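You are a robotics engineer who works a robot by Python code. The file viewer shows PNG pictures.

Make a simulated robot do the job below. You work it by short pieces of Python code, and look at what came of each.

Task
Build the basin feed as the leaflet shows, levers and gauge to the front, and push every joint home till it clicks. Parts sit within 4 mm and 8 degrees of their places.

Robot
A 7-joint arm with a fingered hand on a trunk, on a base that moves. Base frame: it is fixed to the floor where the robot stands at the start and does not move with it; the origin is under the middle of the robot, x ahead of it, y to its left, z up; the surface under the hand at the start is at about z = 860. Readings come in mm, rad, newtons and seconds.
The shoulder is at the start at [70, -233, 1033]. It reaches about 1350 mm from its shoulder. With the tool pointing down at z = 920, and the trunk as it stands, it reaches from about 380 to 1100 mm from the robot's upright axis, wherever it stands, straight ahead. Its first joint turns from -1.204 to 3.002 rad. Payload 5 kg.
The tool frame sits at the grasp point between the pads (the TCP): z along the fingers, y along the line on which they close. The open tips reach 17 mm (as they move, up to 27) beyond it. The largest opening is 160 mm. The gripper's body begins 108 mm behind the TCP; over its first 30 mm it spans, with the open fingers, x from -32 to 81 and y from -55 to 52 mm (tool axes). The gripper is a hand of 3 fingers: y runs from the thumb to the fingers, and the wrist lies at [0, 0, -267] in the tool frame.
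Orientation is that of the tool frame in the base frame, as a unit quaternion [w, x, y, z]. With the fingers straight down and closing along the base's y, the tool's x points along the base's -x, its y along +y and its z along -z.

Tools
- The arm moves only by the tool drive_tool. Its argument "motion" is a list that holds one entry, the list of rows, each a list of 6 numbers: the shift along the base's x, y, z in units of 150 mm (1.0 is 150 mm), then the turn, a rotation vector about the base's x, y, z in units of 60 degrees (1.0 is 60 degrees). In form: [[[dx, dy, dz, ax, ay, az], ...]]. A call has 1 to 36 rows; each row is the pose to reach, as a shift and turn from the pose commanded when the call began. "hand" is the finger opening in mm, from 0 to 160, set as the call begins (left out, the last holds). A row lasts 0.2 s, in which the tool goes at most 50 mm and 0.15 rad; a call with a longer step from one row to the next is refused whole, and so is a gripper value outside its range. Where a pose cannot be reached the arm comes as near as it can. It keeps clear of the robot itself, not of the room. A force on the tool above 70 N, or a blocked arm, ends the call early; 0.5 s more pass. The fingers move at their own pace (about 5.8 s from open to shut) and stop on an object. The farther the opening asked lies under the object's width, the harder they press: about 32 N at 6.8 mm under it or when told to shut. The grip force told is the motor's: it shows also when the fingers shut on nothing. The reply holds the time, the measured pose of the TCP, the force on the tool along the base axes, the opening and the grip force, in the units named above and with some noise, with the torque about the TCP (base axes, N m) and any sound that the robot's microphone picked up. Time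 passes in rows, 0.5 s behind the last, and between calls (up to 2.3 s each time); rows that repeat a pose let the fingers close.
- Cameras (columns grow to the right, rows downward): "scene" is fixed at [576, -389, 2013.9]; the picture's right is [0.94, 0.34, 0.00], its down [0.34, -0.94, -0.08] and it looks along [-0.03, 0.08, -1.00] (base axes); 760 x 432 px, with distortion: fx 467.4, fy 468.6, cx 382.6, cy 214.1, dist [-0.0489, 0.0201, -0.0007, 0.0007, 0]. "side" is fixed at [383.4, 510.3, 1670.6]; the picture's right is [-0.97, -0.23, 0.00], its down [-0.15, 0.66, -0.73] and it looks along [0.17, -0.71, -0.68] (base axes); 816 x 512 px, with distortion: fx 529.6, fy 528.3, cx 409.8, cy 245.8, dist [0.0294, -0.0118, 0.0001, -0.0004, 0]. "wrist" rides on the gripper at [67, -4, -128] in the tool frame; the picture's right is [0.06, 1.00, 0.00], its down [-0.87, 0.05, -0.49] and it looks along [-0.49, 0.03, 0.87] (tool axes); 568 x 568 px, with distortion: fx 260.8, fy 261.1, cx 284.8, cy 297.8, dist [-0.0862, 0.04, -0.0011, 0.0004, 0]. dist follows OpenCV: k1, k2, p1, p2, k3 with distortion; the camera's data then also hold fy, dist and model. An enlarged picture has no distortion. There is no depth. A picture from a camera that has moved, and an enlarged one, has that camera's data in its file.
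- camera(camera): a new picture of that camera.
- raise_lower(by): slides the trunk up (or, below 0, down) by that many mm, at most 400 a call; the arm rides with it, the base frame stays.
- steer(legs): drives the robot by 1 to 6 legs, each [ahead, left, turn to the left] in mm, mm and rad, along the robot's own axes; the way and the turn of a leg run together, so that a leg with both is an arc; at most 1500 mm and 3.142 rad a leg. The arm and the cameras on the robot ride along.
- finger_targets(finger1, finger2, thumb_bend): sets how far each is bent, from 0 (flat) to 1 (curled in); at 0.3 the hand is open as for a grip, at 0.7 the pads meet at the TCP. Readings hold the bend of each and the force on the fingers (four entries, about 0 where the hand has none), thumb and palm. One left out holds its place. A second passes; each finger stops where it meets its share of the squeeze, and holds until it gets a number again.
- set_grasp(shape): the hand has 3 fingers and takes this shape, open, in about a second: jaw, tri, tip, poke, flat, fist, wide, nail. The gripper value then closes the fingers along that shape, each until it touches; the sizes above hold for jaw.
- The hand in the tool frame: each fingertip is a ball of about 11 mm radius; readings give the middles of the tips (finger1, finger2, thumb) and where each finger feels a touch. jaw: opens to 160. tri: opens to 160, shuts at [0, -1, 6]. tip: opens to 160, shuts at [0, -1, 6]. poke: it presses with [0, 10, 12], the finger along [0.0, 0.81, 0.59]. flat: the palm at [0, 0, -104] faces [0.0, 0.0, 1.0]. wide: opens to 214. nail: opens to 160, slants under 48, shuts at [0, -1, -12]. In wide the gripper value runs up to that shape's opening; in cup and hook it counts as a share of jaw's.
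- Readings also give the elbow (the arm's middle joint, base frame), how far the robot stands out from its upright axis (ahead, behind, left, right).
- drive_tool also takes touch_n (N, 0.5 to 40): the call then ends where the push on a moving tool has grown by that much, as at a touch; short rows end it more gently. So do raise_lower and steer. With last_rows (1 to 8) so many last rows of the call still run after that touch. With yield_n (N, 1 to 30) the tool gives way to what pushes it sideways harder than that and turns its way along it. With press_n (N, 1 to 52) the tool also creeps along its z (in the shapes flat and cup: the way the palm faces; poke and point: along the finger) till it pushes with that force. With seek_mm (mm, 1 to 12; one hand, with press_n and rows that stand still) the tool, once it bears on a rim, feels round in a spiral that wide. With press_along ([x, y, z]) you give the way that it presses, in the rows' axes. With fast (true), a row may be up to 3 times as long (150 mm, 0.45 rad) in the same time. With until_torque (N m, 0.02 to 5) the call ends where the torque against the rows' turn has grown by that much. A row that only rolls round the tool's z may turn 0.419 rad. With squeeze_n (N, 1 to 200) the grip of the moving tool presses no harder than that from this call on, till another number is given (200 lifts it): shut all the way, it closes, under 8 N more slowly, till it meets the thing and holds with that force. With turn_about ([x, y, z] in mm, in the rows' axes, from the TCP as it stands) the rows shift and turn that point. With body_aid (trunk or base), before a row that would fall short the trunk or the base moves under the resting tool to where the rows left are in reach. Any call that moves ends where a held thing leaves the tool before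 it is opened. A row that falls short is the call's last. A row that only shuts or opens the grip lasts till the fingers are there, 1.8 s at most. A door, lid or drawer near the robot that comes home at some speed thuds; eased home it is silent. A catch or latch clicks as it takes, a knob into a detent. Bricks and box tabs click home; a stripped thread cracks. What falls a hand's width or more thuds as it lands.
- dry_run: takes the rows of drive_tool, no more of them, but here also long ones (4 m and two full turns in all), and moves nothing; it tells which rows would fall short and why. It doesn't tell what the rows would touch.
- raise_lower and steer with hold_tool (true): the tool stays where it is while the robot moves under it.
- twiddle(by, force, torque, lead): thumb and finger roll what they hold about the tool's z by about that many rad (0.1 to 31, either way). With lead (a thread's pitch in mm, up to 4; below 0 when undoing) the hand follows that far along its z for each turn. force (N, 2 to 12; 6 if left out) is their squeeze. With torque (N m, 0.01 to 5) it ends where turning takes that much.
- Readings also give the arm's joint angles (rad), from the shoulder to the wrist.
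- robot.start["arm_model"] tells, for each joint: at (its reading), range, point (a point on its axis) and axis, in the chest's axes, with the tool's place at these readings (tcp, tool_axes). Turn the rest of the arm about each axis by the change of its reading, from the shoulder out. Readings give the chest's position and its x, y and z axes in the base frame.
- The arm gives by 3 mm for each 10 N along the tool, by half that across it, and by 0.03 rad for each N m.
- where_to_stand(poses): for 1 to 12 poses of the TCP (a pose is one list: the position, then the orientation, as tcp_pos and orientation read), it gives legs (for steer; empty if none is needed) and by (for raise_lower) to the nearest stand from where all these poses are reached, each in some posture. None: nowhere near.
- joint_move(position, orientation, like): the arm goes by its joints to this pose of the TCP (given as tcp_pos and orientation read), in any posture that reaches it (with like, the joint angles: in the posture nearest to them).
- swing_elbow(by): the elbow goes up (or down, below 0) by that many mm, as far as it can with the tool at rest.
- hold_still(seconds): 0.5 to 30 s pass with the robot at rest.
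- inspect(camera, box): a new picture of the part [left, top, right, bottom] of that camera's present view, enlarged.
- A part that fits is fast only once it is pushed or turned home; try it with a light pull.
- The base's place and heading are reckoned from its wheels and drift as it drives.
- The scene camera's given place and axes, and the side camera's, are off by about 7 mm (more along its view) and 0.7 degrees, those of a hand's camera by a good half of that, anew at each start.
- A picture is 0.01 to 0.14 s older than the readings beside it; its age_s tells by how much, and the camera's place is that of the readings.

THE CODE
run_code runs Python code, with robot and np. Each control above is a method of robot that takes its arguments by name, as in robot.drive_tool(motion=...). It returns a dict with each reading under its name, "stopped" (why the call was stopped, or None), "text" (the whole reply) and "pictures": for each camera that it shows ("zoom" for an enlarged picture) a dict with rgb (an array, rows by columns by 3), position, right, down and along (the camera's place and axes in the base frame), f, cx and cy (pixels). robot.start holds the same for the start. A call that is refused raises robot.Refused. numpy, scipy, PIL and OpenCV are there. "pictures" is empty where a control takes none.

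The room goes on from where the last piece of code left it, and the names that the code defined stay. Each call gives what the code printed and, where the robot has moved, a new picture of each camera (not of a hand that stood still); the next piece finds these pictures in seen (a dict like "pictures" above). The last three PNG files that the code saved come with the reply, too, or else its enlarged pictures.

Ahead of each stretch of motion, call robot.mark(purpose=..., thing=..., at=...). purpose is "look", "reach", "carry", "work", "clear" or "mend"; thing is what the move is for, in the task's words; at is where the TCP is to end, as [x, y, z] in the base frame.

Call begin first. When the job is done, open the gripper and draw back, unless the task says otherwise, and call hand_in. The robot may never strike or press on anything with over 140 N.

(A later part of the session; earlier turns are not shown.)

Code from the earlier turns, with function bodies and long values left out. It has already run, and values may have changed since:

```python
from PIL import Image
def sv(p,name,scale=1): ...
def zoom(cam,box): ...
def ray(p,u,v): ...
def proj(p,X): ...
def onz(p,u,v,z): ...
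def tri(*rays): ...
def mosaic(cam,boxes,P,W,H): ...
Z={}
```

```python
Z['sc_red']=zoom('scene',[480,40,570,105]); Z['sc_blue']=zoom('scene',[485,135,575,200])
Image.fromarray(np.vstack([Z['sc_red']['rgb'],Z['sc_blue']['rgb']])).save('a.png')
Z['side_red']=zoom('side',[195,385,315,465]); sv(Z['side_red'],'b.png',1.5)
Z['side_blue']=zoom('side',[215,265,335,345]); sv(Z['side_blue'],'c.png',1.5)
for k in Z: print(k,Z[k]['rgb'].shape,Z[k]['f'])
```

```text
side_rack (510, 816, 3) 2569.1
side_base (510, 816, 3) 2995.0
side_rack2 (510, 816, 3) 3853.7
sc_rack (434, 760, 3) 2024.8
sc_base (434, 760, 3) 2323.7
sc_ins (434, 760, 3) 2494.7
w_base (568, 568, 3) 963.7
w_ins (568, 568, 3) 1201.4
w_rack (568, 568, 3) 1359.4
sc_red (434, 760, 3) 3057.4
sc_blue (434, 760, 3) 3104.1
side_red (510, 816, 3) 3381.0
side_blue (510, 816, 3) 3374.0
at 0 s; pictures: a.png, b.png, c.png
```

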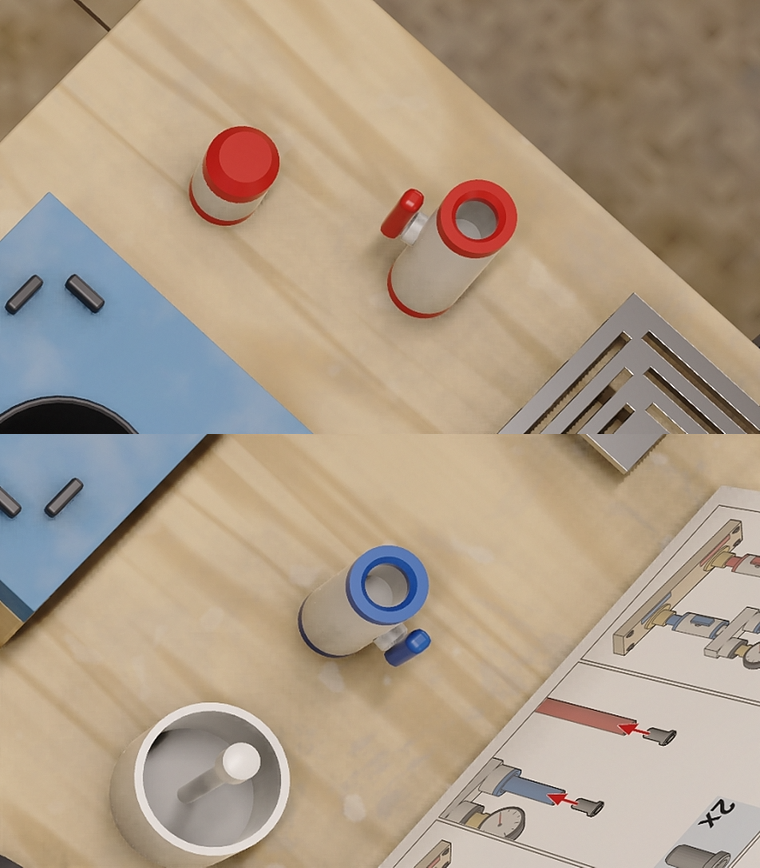

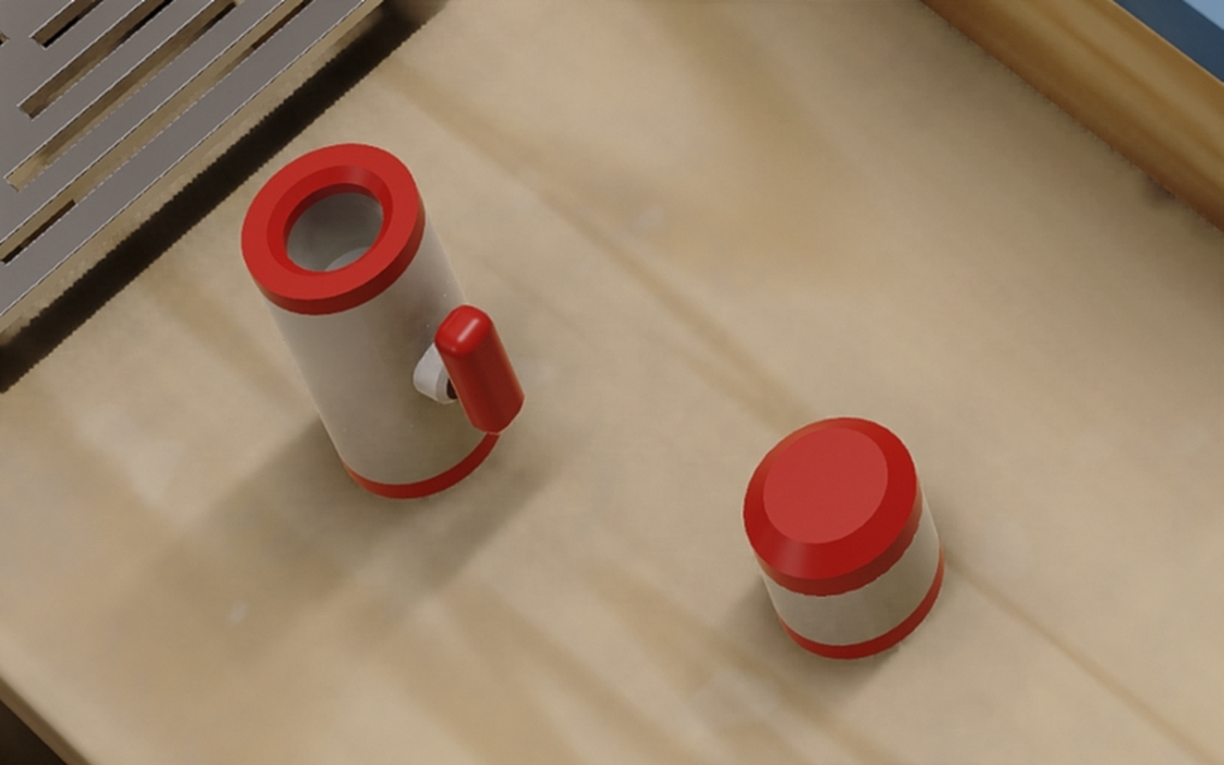

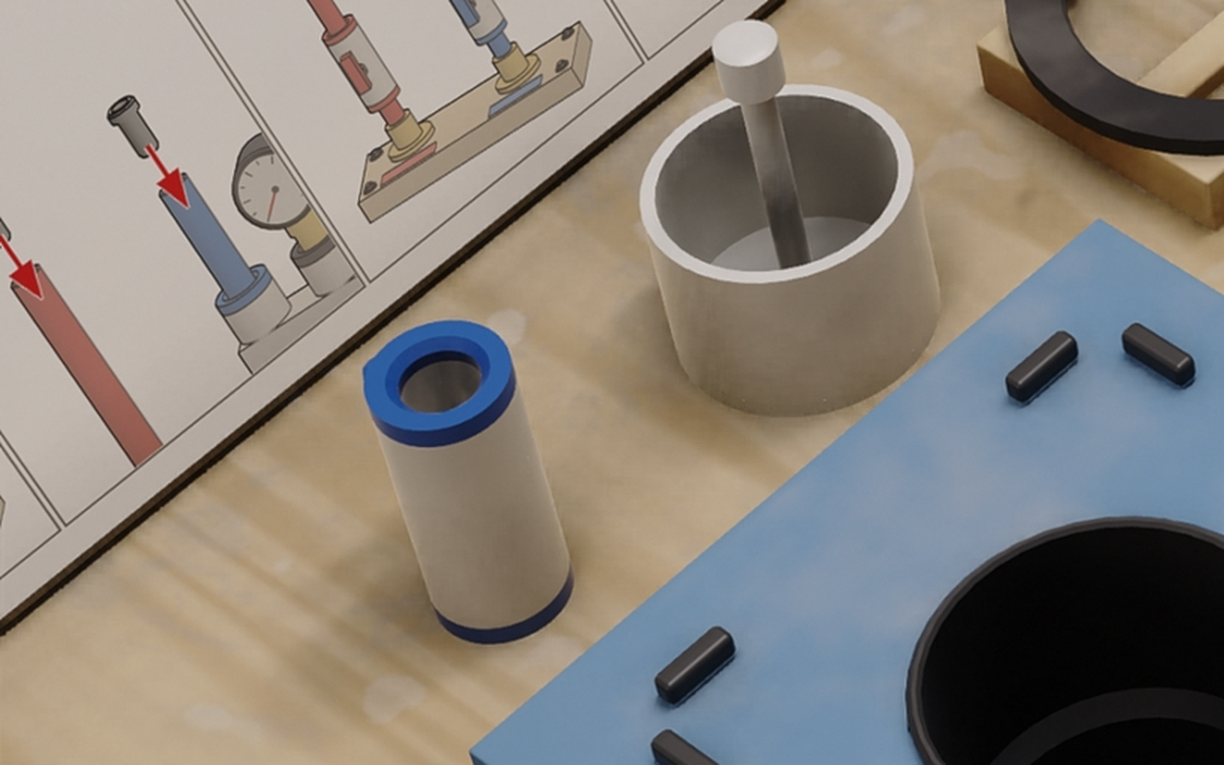

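```python
from scipy.spatial.transform import Rotation as Rot
from scipy.optimize import least_squares
OBS=[]  # (camkind, viewid, pic, name, u, v, sigma_px)
def add(kind,vid,pic,d,sc=1.5,sig=1.0):
    for n,(u,v) in d.items(): OBS.append((kind,vid,{k:v_ for k,v_ in pic.items() if k!='rgb'},n,(u+.5)/sc-.5,(v+.5)/sc-.5,sig))
add('side',0,Z['side_base'],dict(hot=(546,357),cold=(736,174),bHF=(573,643),bHB=(392,558),bCF=(903,300),HBc=(659,514),HFc=(716,540),HFh=(621,640),HBh=(562,612),CBc=(837,328),CFc=(893,351),CFh=(808,444),CBh=(750,418)))
add('scene',0,Z['sc_base'],dict(hot=(660,225),cold=(432,458),bHF=(681,74),bHB=(802,193),bCF=(289,471),bCB=(410,593),HFh=(642,80),HBh=(681,118),HBc=(573,227),HFc=(534,189),CFh=(427,299),CBh=(465,337),CBc=(356,448),CFc=(317,409)))
add('wrist',0,Z['w_base'],dict(hot=(712,597),cold=(382,368),bHF=(785,512),bHB=(626,710),bCF=(239,116),bCB=(99,361),HFc=(636,359),HFh=(776,462),HBh=(726,529),HBc=(584,430),CFc=(326,130),CFh=(485,248),CBh=(436,323),CBc=(277,210)))
add('side',0,Z['side_rack2'],dict(i1=(632,380),i2=(730,299),i3=(825,221),i4=(917,145),bcap=(891,373),mblue=(360,441),mblack=(470,353),stepF=(623,517),endF=(1039,182)))
add('scene',0,Z['sc_ins'],dict(i1=(691,215),i2=(591,319),i3=(490,424),i4=(389,527),mblack=(845,66),endB=(393,629),stepF=(727,72),stepB=(829,175)))
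add('wrist',0,Z['w_ins'],dict(i4=(160,329),i3=(333,420),i2=(496,507),i1=(653,589),bcap=(627,325),endF=(110,172),endB=(37,355),stepF=(823,568),stepB=(728,720)))
add('wrist',0,Z['w_rack'],dict(mblack=(227,382),mblue=(400,472)))
add('scene',0,Z['sc_rack'],dict(mblack=(384,553),mblue=(467,466),rpipe=(710,227),bpipe=(793,131),orange=(483,176),farF=(784,43),farB=(869,122)))
add('side',0,Z['side_rack'],dict(rpipe=(360,285),bpipe=(270,492),orange=(621,426),farF=(283,722),farB=(173,664)))
add('scene',0,Z['sc_red'],dict(rvalve=(479,213),rcap=(245,154)),1)
add('scene',0,Z['sc_blue'],dict(bvalve=(389,148),knob=(241,327)),1)
add('side',0,Z['side_red'],dict(rvalve=(330,221),rcap=(826,485)))
add('side',0,Z['side_blue'],dict(bvalve=(438,374),knob=(746,42)))
CAL={'scene':np.zeros(6),'side':np.zeros(6),'wrist':np.zeros(6)}; VW={}; PT={}
def corr(p,c):
    R=np.stack([p['right'],p['down'],p['along']],1).astype(float)
    q=dict(p); q['position']=np.array(p['position'])+R@c[:3]
    R=R@Rot.from_rotvec(c[3:]).as_matrix()
    q['right'],q['down'],q['along']=R.T
    return q
def cp(p,kind,vid=None):
    return corr(p,CAL[kind]+(VW.get(vid,0) if kind=='wrist' else 0))
PRI=[] # (name, xyz, sig)
LEVEL=[['hot','cold'],['bHF','bHB','bCF','bCB'],['HBc','HFc','HFh','HBh','CBc','CFc','CFh','CBh'],['i1','i2','i3','i4'],['mblue','mblack'],['stepF','stepB','farF','farB'],['endF','endB'],['rvalve','bvalve'],['rcap','bcap']]
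def BA(verbose=True):
    names=sorted({o[3] for o in OBS}); vids=sorted({o[1] for o in OBS if o[0]=='wrist'})
    for n in names:
        if n not in PT:
            rs=[ray(cp(o[2],o[0]),o[4],o[5]) for o in OBS if o[3]==n]
            pr=[p for p in PRI if p[0]==n]
            PT[n]=np.array(pr[0][1],float) if pr else tri(*rs)[0]
    x0=np.concatenate([CAL['scene'],CAL['side'],CAL['wrist']]+[VW.get(v,np.zeros(6)) for v in vids]+[PT[n] for n in names])
    groups={}
    for o in OBS: groups.setdefault((o[0],o[1],o[2]['f'],o[2]['cx'],o[2]['cy'],tuple(o[2]['position'])),[]).append(o)
    def unpack(x):
        cal={'scene':x[:6],'side':x[6:12],'wrist':x[12:18]}
        vw={v:x[18+6*i:24+6*i] for i,v in enumerate(vids)}; b=18+6*len(vids)
        return cal,vw,{n:x[b+3*i:b+3*i+3] for i,n in enumerate(names)}
    def res(x,det=False):
        cal,vw,pt=unpack(x); r=[];D=[]
        for g in groups.values():
            o=g[0]; q=corr(o[2],cal[o[0]]+(vw[o[1]] if o[0]=='wrist' else 0))
            e=(proj(q,[pt[a[3]] for a in g])-np.array([[a[4],a[5]] for a in g]))/np.array([[a[6]] for a in g])
            r.append(e.ravel()); D+=[(a[0],a[1],a[3],b.round(1)) for a,b in zip(g,e)]
        if det: return D
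        for k in ('scene','side'): r.append(cal[k]/np.array([5,5,9,.009,.009,.009]))
        r.append(cal['wrist']/np.array([3,3,5,.005,.005,.005]))
        for v in vids: r.append(vw[v]/np.array([.3,.3,.3,.0012,.0012,.0012]))
        for L_ in LEVEL:
            z=np.array([pt[n][2] for n in L_ if n in pt]); r.append((z-z.mean())/.15)
        for n,X,s in PRI: r.append((pt[n]-np.array(X))/np.array(s))
        return np.concatenate(r)
    s=least_squares(res,x0,x_scale='jac',loss='soft_l1',f_scale=2)
    cal,vw,pt=unpack(s.x); CAL.update(cal);VW.update(vw);PT.update(pt)
    cov=np.linalg.pinv(s.jac.T@s.jac); sd=unpack(np.sqrt(np.diag(cov)))[2]
    print('cost',round(s.cost,1),[d for d in res(s.x,True) if np.abs(d[3]).max()>2])
    if verbose:
        for k in CAL: print(k,CAL[k][:3].round(1),np.degrees(CAL[k][3:]).round(2))
        for n in (names if verbose is True else verbose): print(n,PT[n].round(1),sd[n].round(1))
np.set_printoptions(suppress=True,linewidth=160)
BA()
for k in ('w_base','w_ins','w_rack'): print(Z[k]['position'],Z[k]['along'],Z[k]['right'])
```

```text
cost 13.5 []
scene [-5.5 -4.5 -0. ] [ 0.61 -0.61  0.28]
side [0.3 0.7 0.4] [-0.04 -0.35  0.3 ]
wrist [-1.1  2.1  2.9] [ 0.25 -0.21 -0.02]
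CBc [ 348.8 -518.8  878.7] [3.5 2.8 4.7]
CBh [ 369.3 -473.3  878.7] [3.4 2.8 4.7]
CFc [ 332.7 -511.3  878.7] [3.5 2.8 4.7]
CFh [ 353.2 -466.   878.7] [3.5 2.8 4.7]
HBc [ 389.9 -427.9  878.7] [3.4 2.8 4.7]
HBh [ 410.4 -382.4  878.7] [3.4 2.8 4.7]
HFc [ 373.7 -420.5  878.7] [3.4 2.8 4.7]
HFh [ 394.2 -375.4  878.7] [3.4 2.8 4.7]
bCB [ 382.4 -556.   880.4] [3.5 2.9 4.7]
bCF [ 331.6 -533.   880.5] [3.5 2.8 4.7]
bHB [ 456.6 -392.3  880.4] [3.4 2.8 4.7]
bHF [ 405.7 -369.3  880.4] [3.4 2.8 4.7]
bcap [ 468.  -617.4  893.2] [3.5 3.  4.7]
bpipe [ 640.  -355.   944.4] [3.5 2.9 4.5]
bvalve [808.8 -48.8 927.1] [4.  3.9 4.6]
cold [ 382.8 -506.9  935.6] [3.3 2.8 4.5]
endB [ 485.2 -750.   876.3] [3.7 3.5 4.9]
endF [ 445.4 -731.9  876.3] [3.6 3.4 4.9]
farB [ 669.6 -340.7  881.9] [3.6 3.  4.8]
farF [ 629.9 -323.3  881.9] [3.5 3.  4.8]
hot [ 423.8 -416.1  935.6] [3.3 2.7 4.5]
i1 [ 526.9 -604.9  890.8] [3.5 3.  4.8]
i2 [ 509.8 -643.1  890.8] [3.5 3.1 4.8]
i3 [ 492.5 -681.1  890.7] [3.6 3.2 4.8]
i4 [ 475.1 -719.3  890.7] [3.6 3.3 4.8]
knob [ 776.7 -131.4  943.6] [3.8 3.5 4.5]
mblack [ 555.2 -542.   936.6] [3.4 2.9 4.5]
mblue [ 572.3 -503.8  936.6] [3.4 2.8 4.5]
orange [ 543.2 -406.7  946.4] [3.3 2.8 4.5]
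rcap [680.  166.5 893.2] [3.9 4.7 4.7]
rpipe [ 621.3 -395.9  994.3] [3.4 2.9 4.4]
rvalve [764.1 157.1 927.1] [4.  4.7 4.6]
stepB [ 561.4 -581.5  881.9] [3.6 3.  4.8]
stepF [ 521.9 -563.8  881.9] [3.5 2.9 4.8]
[ 399.1 -655.8 1306.9] [ 0.4901  0.0309 -0.8711] [-0.0611  0.9982  0.0011]
[ 399.1 -655.8 1306.9] [ 0.4901  0.0309 -0.8711] [-0.0611  0.9982  0.0011]
[ 399.1 -655.8 1306.9] [ 0.4901  0.0309 -0.8711] [-0.0611  0.9982  0.0011]
at 0 s; pictures: none, as the robot has not moved
```

```python
sv(zoom('side',[440,0,560,90]),'a.png',1.3)
st=robot.start
def Rq(q): return Rot.from_quat([q[1],q[2],q[3],q[0]])
def qR(R): q=R.as_quat(); return [float(q[3]),float(q[0]),float(q[1]),float(q[2])]
def Ry(psi):
    a=np.radians(psi); return Rot.from_matrix(np.array([[-np.sin(a),np.cos(a),0],[np.cos(a),np.sin(a),0],[0,0,-1]]).T)
CMD={'p':np.array(st['tcp_pos'],float),'R':Rq(st['orientation'])}
def row(p,R): return [float(a) for a in np.concatenate([(np.array(p)-CMD['p'])/150,(R*CMD['R'].inv()).as_rotvec()/np.radians(60)])]
for n,z in [('i4',890),('hot',940),('hot',1130),('cold',940),('cold',1130),('rvalve',920),('bvalve',920)]:
    for psi in (-24,66,156):
        r=robot.dry_run(motion=[[row([*PT[n][:2],z],Ry(psi))]])
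        print(n,z,psi,r['text'][:330].replace('\n',' | '))
```

```text
i4 890 -24 every row is in reach | fingertips at the last pose, as now bent (base frame): [[562.0, -742.0, 883.0], [550.0, -769.0, 883.0], [390.0, -682.0, 885.0]]
i4 890 66 every row is in reach | fingertips at the last pose, as now bent (base frame): [[497.0, -631.0, 883.0], [524.0, -643.0, 883.0], [437.0, -803.0, 885.0]]
i4 890 156 every row is in reach | fingertips at the last pose, as now bent (base frame): [[386.0, -696.0, 883.0], [398.0, -669.0, 883.0], [558.0, -757.0, 885.0]]
hot 940 -24 would fall short: row 1 (row 1: joint 7 at its end (1 is at the shoulder); short by 5.0 mm and 0.035 rad; the last pose is in reach with the trunk moved by -50.0 mm; with body_aid the robot looks for a place from which the rows are in reach) | fingertips at the last pose, as now bent (base frame): [[511.0, -439.0, 933.0], [499.0, 
hot 940 66 every row is in reach | fingertips at the last pose, as now bent (base frame): [[446.0, -328.0, 933.0], [473.0, -340.0, 933.0], [385.0, -500.0, 935.0]]
hot 940 156 every row is in reach | fingertips at the last pose, as now bent (base frame): [[334.0, -393.0, 933.0], [347.0, -366.0, 933.0], [507.0, -453.0, 935.0]]
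hot 1130 -24 every row is in reach | fingertips at the last pose, as now bent (base frame): [[511.0, -439.0, 1123.0], [499.0, -466.0, 1123.0], [339.0, -378.0, 1125.0]]
hot 1130 66 every row is in reach | fingertips at the last pose, as now bent (base frame): [[446.0, -328.0, 1123.0], [473.0, -340.0, 1123.0], [385.0, -500.0, 1125.0]]
hot 1130 156 every row is in reach | fingertips at the last pose, as now bent (base frame): [[334.0, -393.0, 1123.0], [347.0, -366.0, 1123.0], [507.0, -453.0, 1125.0]]
cold 940 -24 every row is in reach | fingertips at the last pose, as now bent (base frame): [[470.0, -530.0, 933.0], [458.0, -557.0, 933.0], [298.0, -469.0, 935.0]]
cold 940 66 every row is in reach | fingertips at the last pose, as now bent (base frame): [[405.0, -418.0, 933.0], [432.0, -431.0, 933.0], [344.0, -591.0, 935.0]]
cold 940 156 every row is in reach | fingertips at the last pose, as now bent (base frame): [[293.0, -484.0, 933.0], [306.0, -456.0, 933.0], [466.0, -544.0, 935.0]]
cold 1130 -24 every row is in reach | fingertips at the last pose, as now bent (base frame): [[470.0, -530.0, 1123.0], [458.0, -557.0, 1123.0], [298.0, -469.0, 1125.0]]
cold 1130 66 every row is in reach | fingertips at the last pose, as now bent (base frame): [[405.0, -418.0, 1123.0], [432.0, -431.0, 1123.0], [344.0, -591.0, 1125.0]]
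cold 1130 156 every row is in reach | fingertips at the last pose, as now bent (base frame): [[293.0, -484.0, 1123.0], [306.0, -456.0, 1123.0], [466.0, -544.0, 1125.0]]
rvalve 920 -24 would fall short: row 1 (row 1: joint 2, 5 at its end (1 is at the shoulder); short by 326.0 mm and 0.716 rad; another posture of the arm reaches the last pose; with body_aid the robot looks for a place from which the rows are in reach) | fingertips at the last pose, as now bent (base frame): [[851.0, 134.0, 913.0], [839.0, 107.0,
rvalve 920 66 would fall short: row 1 (row 1: joint 2, 5 at its end (1 is at the shoulder); short by 326.0 mm and 0.157 rad; another posture of the arm reaches the last pose; with body_aid the robot looks for a place from which the rows are in reach) | fingertips at the last pose, as now bent (base frame): [[786.0, 246.0, 913.0], [813.0, 233.0,
rvalve 920 156 would fall short: row 1 (row 1: joint 2, 5 at its end (1 is at the shoulder); short by 325.0 mm and 0.419 rad; another posture of the arm reaches the last pose; with body_aid the robot looks for a place from which the rows are in reach) | fingertips at the last pose, as now bent (base frame): [[675.0, 180.0, 913.0], [687.0, 208.0,
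bvalve 920 -24 would fall short: row 1 (row 1: joint 2, 5 at its end (1 is at the shoulder); short by 161.0 mm and 0.436 rad; another posture of the arm reaches the last pose; with body_aid the robot looks for a place from which the rows are in reach) | fingertips at the last pose, as now bent (base frame): [[896.0, -72.0, 913.0], [884.0, -99.0,
bvalve 920 66 would fall short: row 1 (row 1: joint 2, 5 at its end (1 is at the shoulder); short by 159.0 mm and 0.105 rad; another posture of the arm reaches the last pose; with body_aid the robot looks for a place from which the rows are in reach) | fingertips at the last pose, as now bent (base frame): [[831.0, 40.0, 913.0], [858.0, 28.0, 9
bvalve 920 156 would fall short: row 1 (row 1: joint 2, 5 at its end (1 is at the shoulder); short by 158.0 mm and 0.244 rad; another posture of the arm reaches the last pose; with body_aid the robot looks for a place from which the rows are in reach) | fingertips at the last pose, as now bent (base frame): [[719.0, -26.0, 913.0], [732.0, 2.0, 9
at 0 s; pictures: scene, wrist, side, a.png
```

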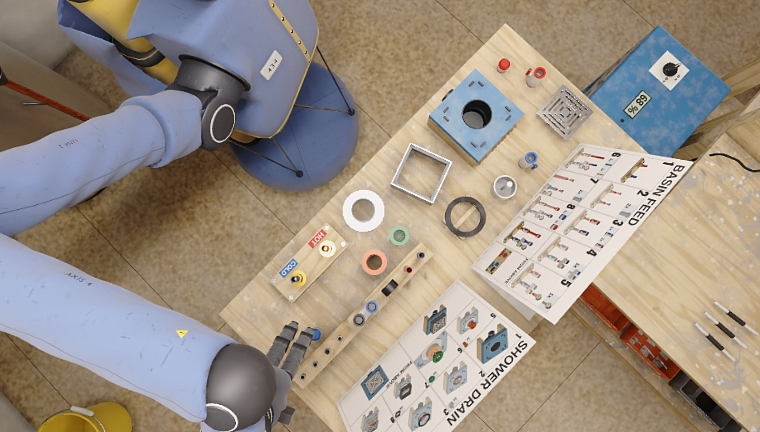

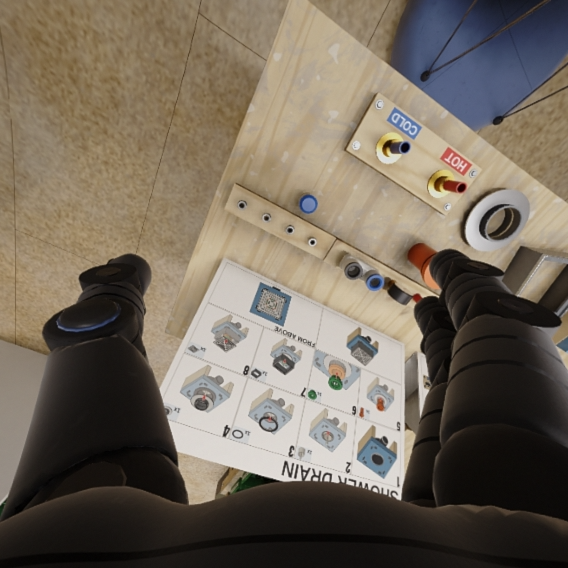

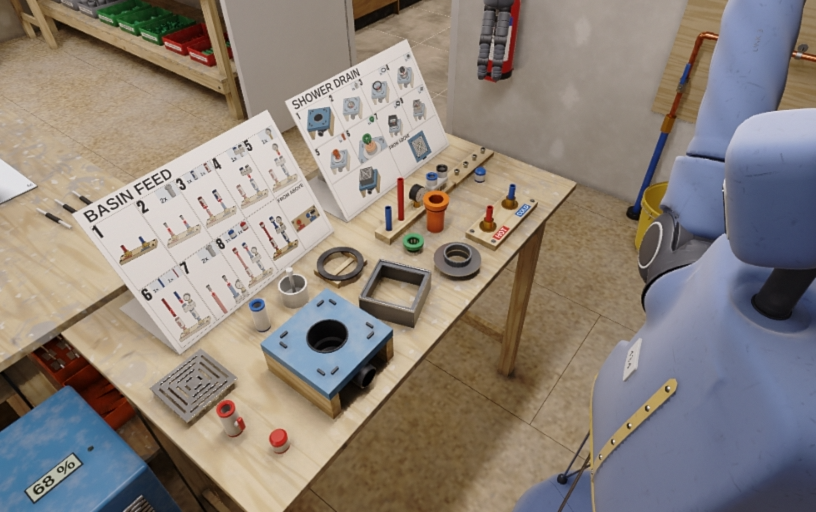

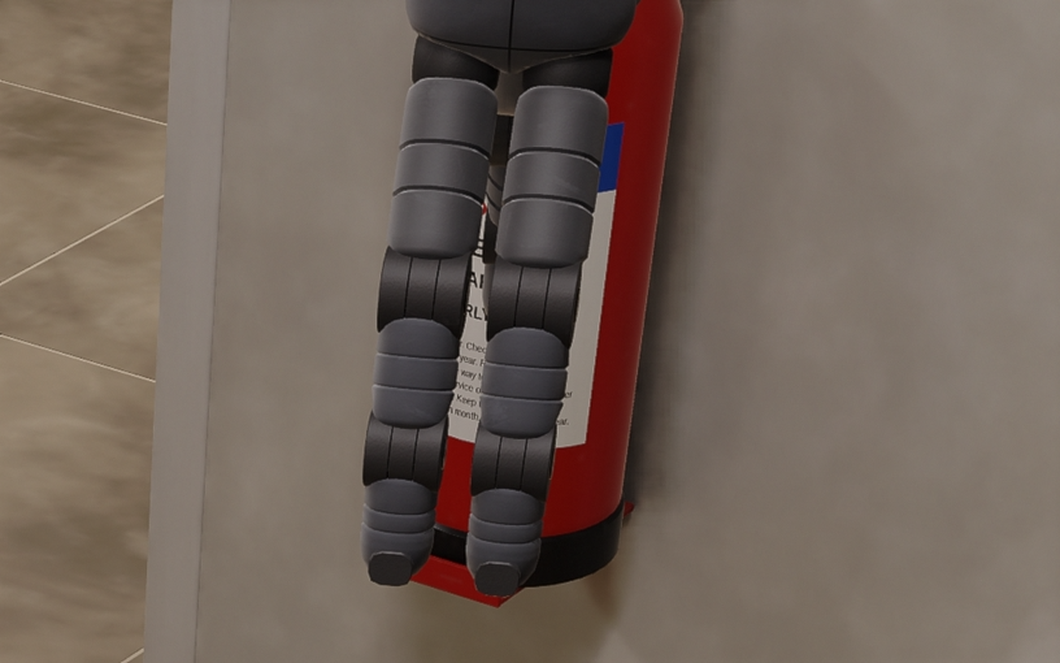

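```python
AM=st['arm_model']; q0=np.array(AM['at']); LIM=np.array(AM['range']); AP=np.array(AM['point']); AX=np.array(AM['axis']); AX/=np.linalg.norm(AX,axis=1)[:,None]
TCP0=np.array(AM['tcp']); TR0=Rot.from_matrix(np.array(AM['tool_axes']).T).as_matrix()
def rotm(a,t):
    K=np.array([[0,-a[2],a[1]],[a[2],0,-a[0]],[-a[1],a[0],0]]);return np.eye(3)+np.sin(t)*K+(1-np.cos(t))*K@K
CH0=(np.array(st['chest position']),np.array(st['chest axes']).T)
def FK(q,ch=CH0):
    R=ch[1].copy();t=ch[0].copy();P=[];A=[]
    for i in range(7):
        P.append(R@AP[i]+t);A.append(R@AX[i])
        Ri=rotm(AX[i],q[i]-q0[i]); t=t+R@(AP[i]-Ri@AP[i]); R=R@Ri
    return R@TCP0+t,R@TR0,np.array(P),np.array(A)
print(FK(q0)[:3])
def IK(p,R,q,ch=CH0,it=60,m=0.0):
    q=np.array(q,float);R=R.as_matrix()
    for k in range(it):
        x,Rx,P,A=FK(q,ch)
        e=np.concatenate([(p-x)/400,Rot.from_matrix(R@Rx.T).as_rotvec()])
        if np.linalg.norm(e)<1e-3: return q,True
        J=np.vstack([np.cross(A,x-P).T/400,A.T])
        for _ in range(3):
            dq=J.T@np.linalg.solve(J@J.T+1e-3*np.eye(6),e)
            bad=((q<=LIM[:,0]+m+1e-6)&(dq<0))|((q>=LIM[:,1]-m-1e-6)&(dq>0))
            if not bad.any(): break
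            J[:,bad]=0
        dq*=min(1,.4/max(1e-9,np.abs(dq).max())); q=np.clip(q+dq,LIM[:,0]+m,LIM[:,1]-m)
    return q,False
rng=np.random.default_rng(0)
import time;t0=time.time()
for dz in (0,200,400):
    ch=(CH0[0]+[0,0,dz],CH0[1])
    for n,z in [('i4',890),('hot',940),('hot',1130),('rvalve',920)]:
        sols=[]
        for k in range(40):
            q,ok=IK(np.array([*PT[n][:2],z]),Ry(66),rng.uniform(LIM[:,0],LIM[:,1]),ch,40)
            if ok: sols.append((np.minimum(q-LIM[:,0],LIM[:,1]-q)[:6].min(),q))
        sols.sort(key=lambda a:-a[0])
        print(dz,n,z,len(sols))
        for s_ in sols[:1]+sols[len(sols)//2:len(sols)//2+1]+sols[-1:]: print('    ',round(s_[0],2),s_[1].round(2),FK(s_[1],ch)[2][3].round())
print(time.time()-t0)
```

```text
(array([ 464.06129, -646.08387, 1181.65145]), array([[-1.00000131, -0.00010558,  0.00050044],
       [-0.00009901,  1.00000418, -0.0041997 ],
       [-0.0005    , -0.00419975, -1.00000551]]), array([[  69.70238, -145.60714, 1032.56989],
       [  69.70306, -233.50918, 1032.5216 ],
       [  46.83885, -327.11655, 1170.78708],
       [  30.99509, -549.28527, 1496.89041],
       [ 456.40478, -567.71434, 1501.77339],
       [ 463.91468, -644.94404, 1448.36522],
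       [ 463.92118, -645.16354, 1393.3625 ]]))
0 i4 890 15
     0.48 [2.4  0.08 1.87 1.98 0.88 0.61 1.4 ] [ 455. -315. 1435.]
     0.03 [2.02 0.05 1.51 1.93 1.44 0.43 1.54] [ 572. -299. 1278.]
     0.0 [ 0.26  2.02 -0.23  1.93 -1.47  0.42  0.69] [  44. -744. 1268.]
0 hot 940 11
     0.06 [-0.01  2.08  0.45  2.45 -1.4   0.64  1.48] [ 106. -717. 1319.]
     0.03 [ 0.14  2.53 -0.03  2.46 -0.8   0.65  1.49] [  44. -555. 1494.]
     0.0 [ 0.14  2.57 -0.05  2.46 -0.76  0.65  1.49] [  43. -541. 1503.]
0 hot 1130 6
     0.07 [ 0.21  2.41  0.34  2.2  -1.4   0.99  1.2 ] [  15. -598. 1458.]
     0.0 [ 0.19  2.37  0.4   2.2  -1.47  0.97  1.2 ] [  28. -615. 1444.]
     0.0 [ 0.27  2.57  0.17  2.21 -1.16  1.03  1.24] [ -21. -534. 1500.]
0 rvalve 920 5
     0.35 [ 2.25  0.   -2.08  1.5  -1.12  0.72  1.9 ] [ 517. -203. 1373.]
     0.15 [ 2.15  0.04 -1.93  1.46 -1.31  0.61  1.81] [ 547. -221. 1330.]
     0.0 [ 2.53 -0.2  -2.57  1.58 -0.3   0.92  2.33] [ 411. -101. 1460.]
200 i4 890 19
     0.51 [2.12 0.2  2.02 2.   0.85 0.28 1.39] [ 541. -377. 1505.]
     0.05 [-0.44  2.51 -0.66  2.02 -0.17  0.38  1.06] [ 283. -583. 1619.]
     0.0 [1.68 0.09 1.63 1.95 1.47 0.08 1.52] [ 623. -321. 1292.]
200 hot 940 0
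200 hot 1130 8
     0.05 [-0.04  2.05  0.47  2.46 -1.41  0.62  1.49] [ 113. -723. 1507.]
     0.05 [ 0.09  2.25  0.2   2.46 -1.14  0.62  1.49] [  74. -664. 1595.]
     0.01 [ 2.96 -0.2   2.45  2.47  0.34  0.63  1.52] [ 199. -145. 1773.]
200 rvalve 920 4
     0.05 [ 1.77  0.08 -1.76  1.48 -1.42  0.21  1.82] [ 623. -244. 1334.]
     0.0 [ 1.73  0.09 -1.71  1.47 -1.47  0.17  1.8 ] [ 626. -246. 1317.]
     0.0 [ 1.73  0.09 -1.71  1.47 -1.47  0.17  1.8 ] [ 626. -246. 1317.]
400 i4 890 23
     0.6 [-0.55  1.93 -0.26  1.88 -0.69  0.07  0.82] [ 199. -763. 1574.]
     0.23 [-0.74  1.51  0.39  1.83 -1.23 -0.13  0.62] [  82. -795. 1394.]
     0.0 [2.19 0.65 2.57 1.9  0.15 0.15 1.18] [ 441. -592. 1658.]
400 hot 940 16
     0.11 [ 1.42  1.36 -1.8   2.4  -1.34 -0.29  1.43] [ 220. -775. 1402.]
     0.02 [ 2.04  1.24 -2.55  2.4  -1.09 -0.27  1.44] [ 262. -759. 1496.]
     0.0 [ 0.93  1.36 -1.24  2.4  -1.47 -0.3   1.42] [ 201. -775. 1350.]
400 hot 1130 0
400 rvalve 920 6
     0.17 [ 1.52  0.06 -1.84  1.39 -1.3   0.    1.75] [ 631. -231. 1396.]
     0.03 [ 1.41  0.08 -1.66  1.36 -1.44 -0.13  1.69] [ 625. -240. 1340.]
     0.01 [ 1.4   0.08 -1.64  1.35 -1.46 -0.15  1.69] [ 624. -240. 1334.]
3.7755515575408936
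at 0 s; pictures: none, as the robot has not moved
```

```python
from scipy.optimize import minimize
def chest(bx,by,h,dz):
    Rz=rotm([0,0,1],h); return (np.array([bx,by,0])+Rz@np.array([-3.4,-8,1032+dz]),Rz@CH0[1])
def best(p,R,ch,qs):
    Rm=R.as_matrix()
    def eq(x):
        a,Rx,_,_=FK(x[:7],ch); return np.concatenate([(p-a)/400,Rx[:2,2]])
    def jq(x):
        a,Rx,P,A=FK(x[:7],ch); return np.hstack([np.vstack([-np.cross(A,a-P).T/400,np.cross(A,Rx[:,2]).T[:2]]),np.zeros((5,1))])
    I=np.eye(8)[:6]; G=np.vstack([I,-I]); G[:,7]=-1; h=np.concatenate([-LIM[:6,0],LIM[:6,1]])
    s=minimize(lambda x:-x[7],np.append(qs,0),jac=lambda x:-np.eye(8)[7],constraints=[{'type':'eq','fun':eq,'jac':jq},{'type':'ineq','fun':lambda x:G@x+h,'jac':lambda x:G}],method='SLSQP',options={'maxiter':40})
    return (s.x[7] if np.abs(eq(s.x)).max()<5e-3 else -1),s.x[:7]
TG=[('i4',890),('hot',940),('hot',1150),('cold',940),('cold',1150),('rvalve',920),('bvalve',920),('rcap',885),('rcap',1050)]
out=[];t0=time.time()
for bx,by in [(0,0),(-100,0),(0,100),(-100,100),(0,200),(-200,0),(-100,200),(100,300),(0,300)]:
  for h in (0.3,0.6,0.9):
    for dz in (0,150):
        ch=chest(bx,by,h,dz)
        m=[best(np.array([*PT[n][:2],z]),Ry(66),ch,np.array([0,2.2,0,1.9,-1.1,.6,1]))[0] for n,z in TG]
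        out.append((min(m),bx,by,h,dz,np.round(m,2)))
out.sort(key=lambda a:-a[0])
for o in out[:25]: print(round(o[0],2),o[1:])
print(time.time()-t0)
print(robot.where_to_stand(poses=[[*map(float,PT[n][:2]),z,*qR(Ry(66))] for n,z in TG])['text'])
```

```text
0.08 (-100, 200, 0.3, 150, array([0.49, 0.35, 0.15, 0.31, 0.12, 0.08, 0.25, 0.11, 0.11]))
0.06 (0, 300, 0.3, 150, array([0.48, 0.25, 0.08, 0.22, 0.06, 0.27, 0.38, 0.29, 0.24]))
0.06 (-200, 0, 0.6, 150, array([0.35, 0.23, 0.12, 0.23, 0.06, 0.08, 0.26, 0.11, 0.09]))
0.03 (0, 200, 0.3, 150, array([0.41, 0.22, 0.08, 0.2 , 0.03, 0.14, 0.33, 0.15, 0.15]))
0.01 (0, 100, 0.3, 150, array([0.37, 0.04, 0.1 , 0.15, 0.04, 0.01, 0.24, 0.01, 0.03]))
-0.02 (-100, 200, 0.3, 0, array([ 0.35,  0.21, -0.  ,  0.18, -0.02,  0.05,  0.17,  0.11,  0.01]))
-0.04 (100, 300, 0.3, 150, array([ 0.38,  0.12, -0.03,  0.08, -0.04,  0.29,  0.41,  0.11,  0.15]))
-0.04 (-100, 100, 0.3, 150, array([ 0.45,  0.21,  0.17,  0.28,  0.13, -0.04,  0.15, -0.02, -0.01]))
-0.05 (-100, 0, 0.6, 150, array([ 0.21,  0.04,  0.04,  0.1 , -0.05,  0.14,  0.34,  0.15,  0.13]))
-0.06 (0, 300, 0.3, 0, array([ 0.36,  0.12, -0.06,  0.11, -0.06,  0.2 ,  0.27,  0.25,  0.14]))
-0.06 (-100, 200, 0.6, 150, array([ 0.31,  0.11, -0.03,  0.05, -0.06,  0.35,  0.43,  0.38,  0.29]))
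-0.07 (-100, 100, 0.6, 150, array([ 0.24,  0.15, -0.01,  0.06, -0.07,  0.27,  0.39,  0.28,  0.22]))
-0.08 (-200, 0, 0.6, 0, array([ 0.23,  0.18, -0.03,  0.11, -0.08,  0.03,  0.17,  0.1 , -0.03]))
-0.09 (-100, 100, 0.3, 0, array([ 0.31,  0.23,  0.01,  0.18, -0.03, -0.06,  0.1 , -0.01, -0.09]))
-0.1 (0, 200, 0.3, 0, array([ 0.28,  0.13, -0.07,  0.08, -0.1 ,  0.11,  0.23,  0.16,  0.07]))
-0.11 (0, 100, 0.3, 0, array([ 0.24,  0.12, -0.06,  0.09, -0.11,  0.  ,  0.18,  0.03, -0.04]))
-0.13 (0, 0, 0.3, 150, array([ 0.35, -0.1 ,  0.05, -0.03,  0.07, -0.13,  0.13, -0.13, -0.13]))
-0.15 (100, 300, 0.3, 0, array([ 0.28,  0.02, -0.15, -0.  , -0.14,  0.24,  0.3 ,  0.14,  0.19]))
-0.16 (-100, 200, 0.6, 0, array([ 0.22,  0.02, -0.14, -0.03, -0.16,  0.25,  0.3 ,  0.3 ,  0.16]))
-0.16 (-200, 0, 0.9, 150, array([ 0.06,  0.05, -0.08, -0.07, -0.16,  0.36,  0.44,  0.4 ,  0.28]))
-0.17 (0, 0, 0.6, 150, array([ 0.06, -0.12, -0.06, -0.06, -0.17,  0.18,  0.37,  0.15,  0.15]))
-0.18 (-100, 0, 0.3, 150, array([ 0.44,  0.08,  0.21,  0.13,  0.15, -0.18,  0.05, -0.15, -0.16]))
-0.18 (-100, 0, 0.6, 0, array([ 0.11,  0.1 , -0.11, -0.  , -0.18,  0.1 ,  0.23,  0.14,  0.03]))
-0.18 (0, 0, 0.3, 0, array([ 0.22, -0.02, -0.01,  0.05, -0.09, -0.14,  0.09, -0.13, -0.18]))
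-0.18 (-100, 100, 0.6, 0, array([ 0.15,  0.04, -0.14, -0.03, -0.18,  0.19,  0.27,  0.23,  0.11]))
1.7223024368286133
legs: []
by: 0.0
at 0 s; pictures: scene, wrist, side
```

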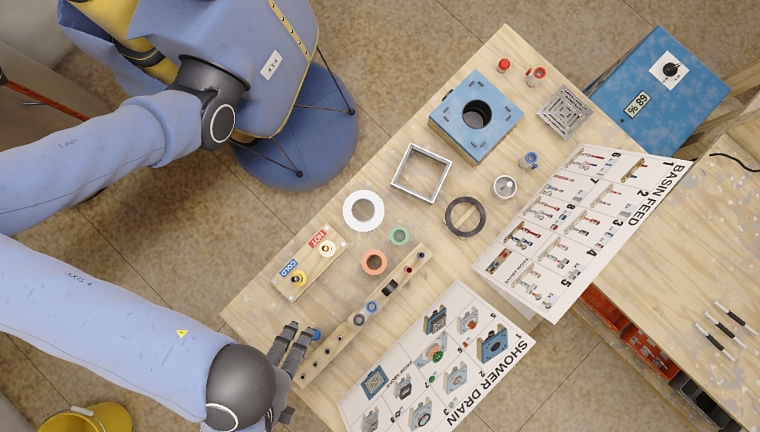

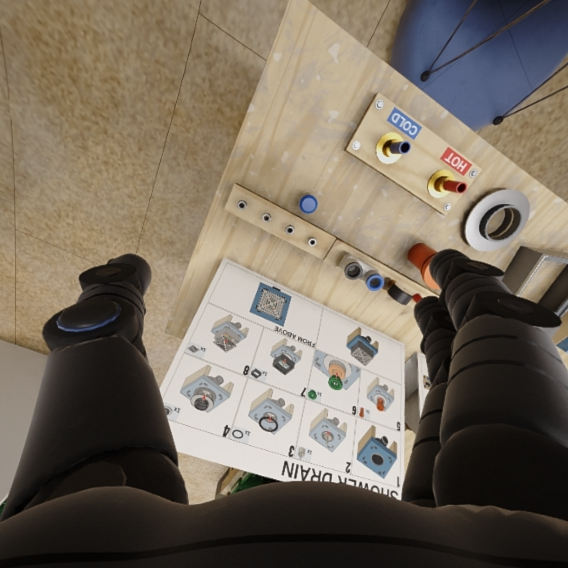

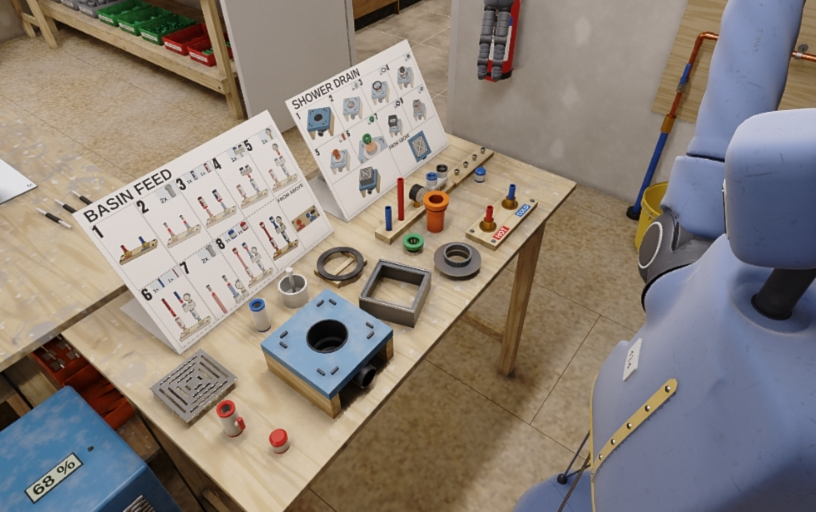

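```python
out=[];t0=time.time()
for bx,by in [(-100,0),(-100,100),(-150,100),(-50,200),(-200,0),(-100,200),(-150,200),(-50,300),(0,300),(-100,300),(0,400)]:
  for h in (0,0.15,0.3,0.45,0.6,0.75):
    for dz in (250,330,400):
        ch=chest(bx,by,h,dz)
        m=[best(np.array([*PT[n][:2],z]),Ry(66),ch,np.array([0,2.2,0,1.9,-1.1,.6,1]))[0] for n,z in TG]
        out.append((min(m),bx,by,h,dz,np.round(m,2)))
out.sort(key=lambda a:-a[0])
for o in out[:30]: print(round(o[0],2),o[1:])
ch=chest(-100,200,.45,330)
for n,z in TG:
    m,q=best(np.array([*PT[n][:2],z]),Ry(66),ch,np.array([0,2.2,0,1.9,-1.1,.6,1]))
    x,Rx,P,A=FK(q,ch); psi=np.degrees(np.arctan2(Rx[1,1],Rx[0,1]))
    print(n,z,q.round(2),P[3].round(),'psi at q7=0',round(psi+np.degrees(q[6])))
```

```text
0.23 (0, 400, 0.3, 330, array([0.8 , 0.42, 0.24, 0.4 , 0.24, 0.23, 0.38, 0.23, 0.32]))
0.19 (-100, 300, 0.45, 330, array([0.69, 0.39, 0.22, 0.35, 0.19, 0.2 , 0.33, 0.2 , 0.38]))
0.18 (0, 400, 0.3, 250, array([0.71, 0.35, 0.18, 0.34, 0.18, 0.32, 0.48, 0.34, 0.32]))
0.17 (-50, 300, 0.3, 250, array([0.63, 0.4 , 0.21, 0.36, 0.19, 0.17, 0.33, 0.18, 0.27]))
0.17 (0, 400, 0.15, 250, array([0.7 , 0.47, 0.26, 0.46, 0.27, 0.17, 0.29, 0.19, 0.27]))
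0.14 (0, 400, 0.45, 400, array([0.14, 0.46, 0.16, 0.57, 0.15, 0.27, 0.51, 0.22, 0.29]))
0.14 (-150, 200, 0.45, 250, array([0.57, 0.4 , 0.21, 0.34, 0.17, 0.14, 0.28, 0.16, 0.24]))
0.14 (-100, 300, 0.45, 250, array([0.61, 0.33, 0.16, 0.28, 0.14, 0.29, 0.45, 0.31, 0.34]))
0.13 (0, 300, 0.3, 250, array([0.58, 0.34, 0.16, 0.29, 0.13, 0.21, 0.39, 0.2 , 0.28]))
0.13 (-100, 300, 0.3, 250, array([0.66, 0.45, 0.25, 0.42, 0.23, 0.13, 0.26, 0.16, 0.24]))
0.13 (-50, 300, 0.45, 330, array([0.67, 0.32, 0.16, 0.34, 0.13, 0.24, 0.42, 0.22, 0.37]))
0.12 (0, 400, 0.45, 330, array([0.47, 0.36, 0.12, 0.49, 0.12, 0.41, 0.6 , 0.34, 0.26]))
0.11 (-100, 200, 0.45, 250, array([0.51, 0.34, 0.16, 0.27, 0.11, 0.17, 0.35, 0.18, 0.26]))
0.11 (0, 300, 0.3, 330, array([0.67, 0.41, 0.22, 0.36, 0.19, 0.13, 0.29, 0.11, 0.28]))
0.11 (-50, 300, 0.45, 400, array([0.76, 0.43, 0.21, 0.45, 0.17, 0.14, 0.27, 0.11, 0.35]))
0.11 (-50, 200, 0.45, 330, array([0.53, 0.34, 0.17, 0.28, 0.11, 0.13, 0.31, 0.11, 0.27]))
0.1 (-150, 200, 0.6, 330, array([0.64, 0.32, 0.16, 0.32, 0.1 , 0.2 , 0.36, 0.2 , 0.38]))
0.1 (-150, 100, 0.6, 330, array([0.51, 0.32, 0.19, 0.28, 0.11, 0.1 , 0.26, 0.1 , 0.25]))
0.1 (0, 400, 0.15, 330, array([0.22, 0.55, 0.34, 0.54, 0.34, 0.1 , 0.21, 0.1 , 0.26]))
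0.1 (-100, 200, 0.45, 330, array([0.59, 0.4 , 0.23, 0.33, 0.17, 0.1 , 0.25, 0.1 , 0.25]))
0.1 (-50, 300, 0.3, 330, array([0.72, 0.48, 0.28, 0.43, 0.25, 0.1 , 0.23, 0.1 , 0.25]))
0.09 (0, 300, 0.45, 400, array([0.48, 0.4 , 0.14, 0.46, 0.09, 0.16, 0.34, 0.12, 0.28]))
0.09 (-150, 200, 0.6, 400, array([0.58, 0.43, 0.21, 0.43, 0.14, 0.11, 0.21, 0.09, 0.33]))
0.09 (-100, 300, 0.45, 400, array([0.78, 0.48, 0.28, 0.46, 0.24, 0.11, 0.19, 0.09, 0.32]))
0.09 (-100, 300, 0.6, 400, array([0.36, 0.44, 0.13, 0.54, 0.09, 0.23, 0.43, 0.2 , 0.45]))
0.08 (-50, 300, 0.45, 250, array([0.54, 0.25, 0.1 , 0.2 , 0.08, 0.33, 0.49, 0.34, 0.35]))
0.07 (-150, 200, 0.45, 330, array([0.66, 0.47, 0.28, 0.41, 0.23, 0.07, 0.19, 0.08, 0.22]))
0.07 (-200, 0, 0.75, 330, array([0.5 , 0.27, 0.18, 0.25, 0.07, 0.1 , 0.26, 0.1 , 0.25]))
0.07 (-100, 300, 0.3, 330, array([0.75, 0.54, 0.32, 0.5 , 0.3 , 0.07, 0.17, 0.07, 0.22]))
0.07 (0, 300, 0.15, 250, array([0.63, 0.42, 0.25, 0.43, 0.23, 0.07, 0.22, 0.07, 0.17]))
i4 890 [ 0.77  1.98 -1.65  1.36 -0.8   0.44  1.  ] [ 172. -520. 1495.] psi at q7=0 90
hot 940 [ 1.02  2.14 -1.52  2.11 -1.06  0.04  1.  ] [  67. -529. 1505.] psi at q7=0 115
hot 1150 [ 0.84  2.34 -1.07  2.15 -1.24  0.36  1.  ] [  11. -482. 1620.] psi at q7=0 115
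cold 940 [ 0.86  2.23 -1.58  2.01 -0.86  0.14  1.  ] [  48. -508. 1567.] psi at q7=0 106
cold 1150 [ 0.95  2.4  -1.2   2.02 -1.3   0.36  1.  ] [ -39. -485. 1600.] psi at q7=0 102
rvalve 920 [-1.05  2.46  0.48  1.75 -0.78  0.28  1.  ] [ 573. -114. 1557.] psi at q7=0 171
bvalve 920 [-0.9   2.31  0.17  1.67 -0.67  0.36  1.  ] [ 531. -212. 1573.] psi at q7=0 155
rcap 885 [-1.06  2.47  0.45  1.92 -0.72  0.14  1.  ] [ 575. -110. 1555.] psi at q7=0 178
rcap 1050 [-0.9   2.32  0.7   1.98 -1.09  0.27  1.  ] [ 531. -197. 1587.] psi at q7=0 175
at 0 s; pictures: none, as the robot has not moved
```

```python
ch=chest(0,370,.3,280)
print([round(best(np.array([*PT[n][:2],z]),Ry(66),ch,np.array([0,2.2,0,1.9,-1.1,.6,1]))[0],2) for n,z in TG], best(CMD['p'],Ry(90),ch,q0))
LOG=[]
def show(r,full=False):
    LOG.append(r); global last; last=r
    if full: print(r['text']); return
    Rm=Rq(r['orientation']).as_matrix()
    print('t',r['time'],'stop',r['stopped'],'tcp',r['tcp_pos'],'psi',round(np.degrees(np.arctan2(Rm[1,1],Rm[0,1])),1),'zdir',Rm[:2,2].round(4),'F',r['ft_force'],'T',r['torque'],'w',r['width'],'g',r['grip_force'])
    print('   q',r['joint angles'],'tips',r['fingertips'],'ff',r['finger forces'])
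    ex={k:v for k,v in r.items() if k not in st}
    if ex: print('   ',ex)
robot.mark(purpose='reach',thing='first pipe sleeve (from a stand that reaches all parts)',at=[466,-651,1179])
show(robot.raise_lower(by=280,hold_tool=True),True)
```

```text
[np.float64(0.7), np.float64(0.37), np.float64(0.19), np.float64(0.34), np.float64(0.19), np.float64(0.26), np.float64(0.43), np.float64(0.26), np.float64(0.32)] (np.float64(0.34373894380722986), array([ 0.35032523,  2.22189106, -1.13121345,  1.2202802 , -1.12234106,  0.7990494 ,  0.09692627]))
time: 4.6
tcp_pos: [465.3, -651.3, 1175.9]
orientation: [-0.002, 0.0, 1.0, 0.0]
ft_force: [-0.2, 0.1, 0.0]
torque: [-0.01, 0.0, 0.02]
width: 159.7
grip_force: 0.1
shape: jaw
bend: [0.3, 0.3, 0.3]
finger forces: [0.0, 0.1, 0.0, 0.0, 0.0, 0.0]
fingertips: [[15.9, 89.6, 6.6], [-14.4, 90.3, 4.9], [0.4, -92.4, 4.8]]
joint angles: [0.209, 2.192, -0.244, 2.1, -1.246, 0.517, 0.471]
elbow: [40.9, -693.6, 1629.3]
trunk travel left (down, up): [-703.0, 237.0]
robot x, y, heading: [4.8, 2.4, -0.002]
stands out: [523.0, 280.0, 280.0, 801.0]
chest position: [2.6, -8.0, 1308.7]
chest axes: [[1.0, 0.0, -0.0017], [0.0, 1.0, 0.0058], [0.0017, -0.0058, 1.0]]
at 5 s; pictures: scene, wrist, side
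```

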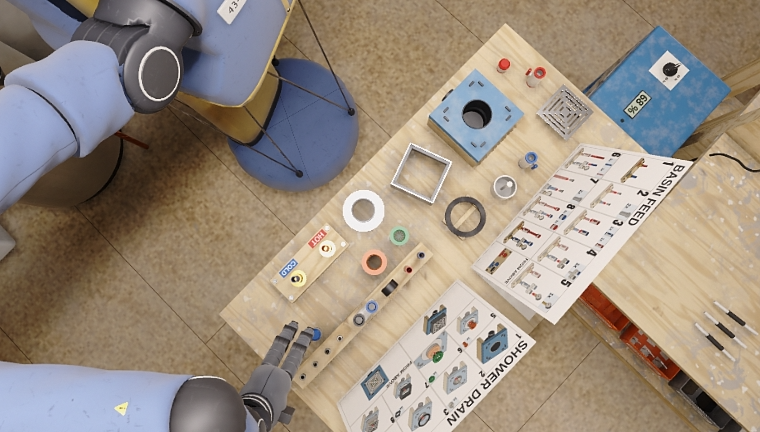

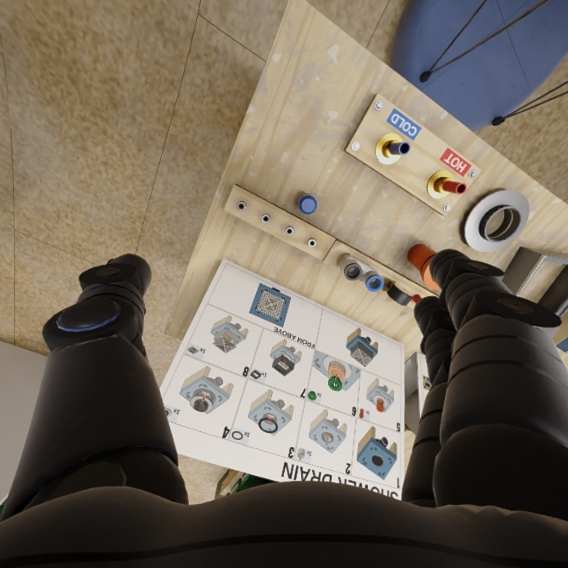

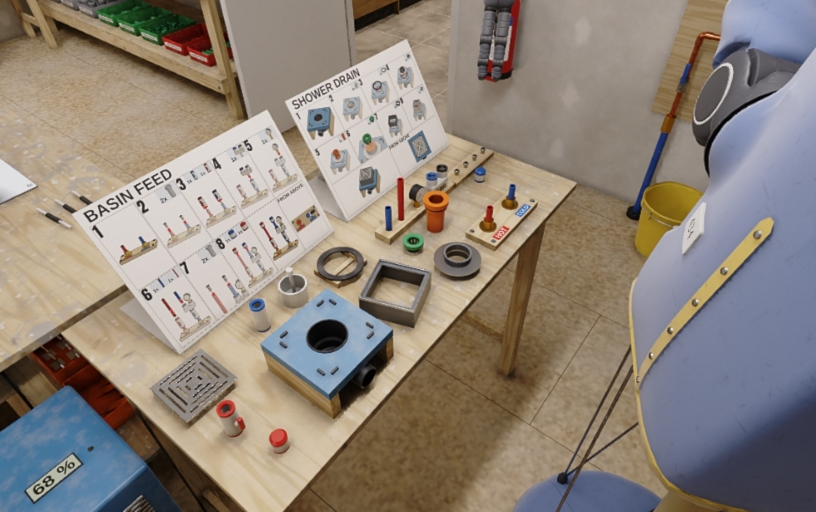

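```python
show(robot.steer(legs=[[50,365,0.3]],hold_tool=True),True)
```

```text
time: 12.8
tcp_pos: [462.8, -637.0, 1176.9]
orientation: [-0.001, -0.006, 1.0, -0.001]
ft_force: [-0.3, 0.5, 0.4]
torque: [0.0, -0.01, -0.02]
width: 159.8
grip_force: 0.0
shape: jaw
bend: [0.3, 0.3, 0.3]
finger forces: [0.0, 0.0, 0.0, 0.1, 0.0, 0.0]
fingertips: [[15.9, 89.6, 6.6], [-14.4, 90.3, 4.9], [0.4, -92.4, 4.8]]
joint angles: [0.393, 2.227, -1.107, 1.23, -1.185, 0.756, -0.372]
elbow: [161.1, -296.9, 1608.8]
trunk travel left (down, up): [-700.0, 240.0]
robot x, y, heading: [-13.1, 378.6, 0.305]
stands out: [280.0, 280.0, 280.0, 1218.0]
chest position: [-9.9, 369.8, 1308.9]
chest axes: [[0.9538, 0.3004, -0.0004], [-0.3004, 0.9538, 0.0074], [0.0026, -0.007, 1.0]]
at 13 s; pictures: scene, wrist, side
```

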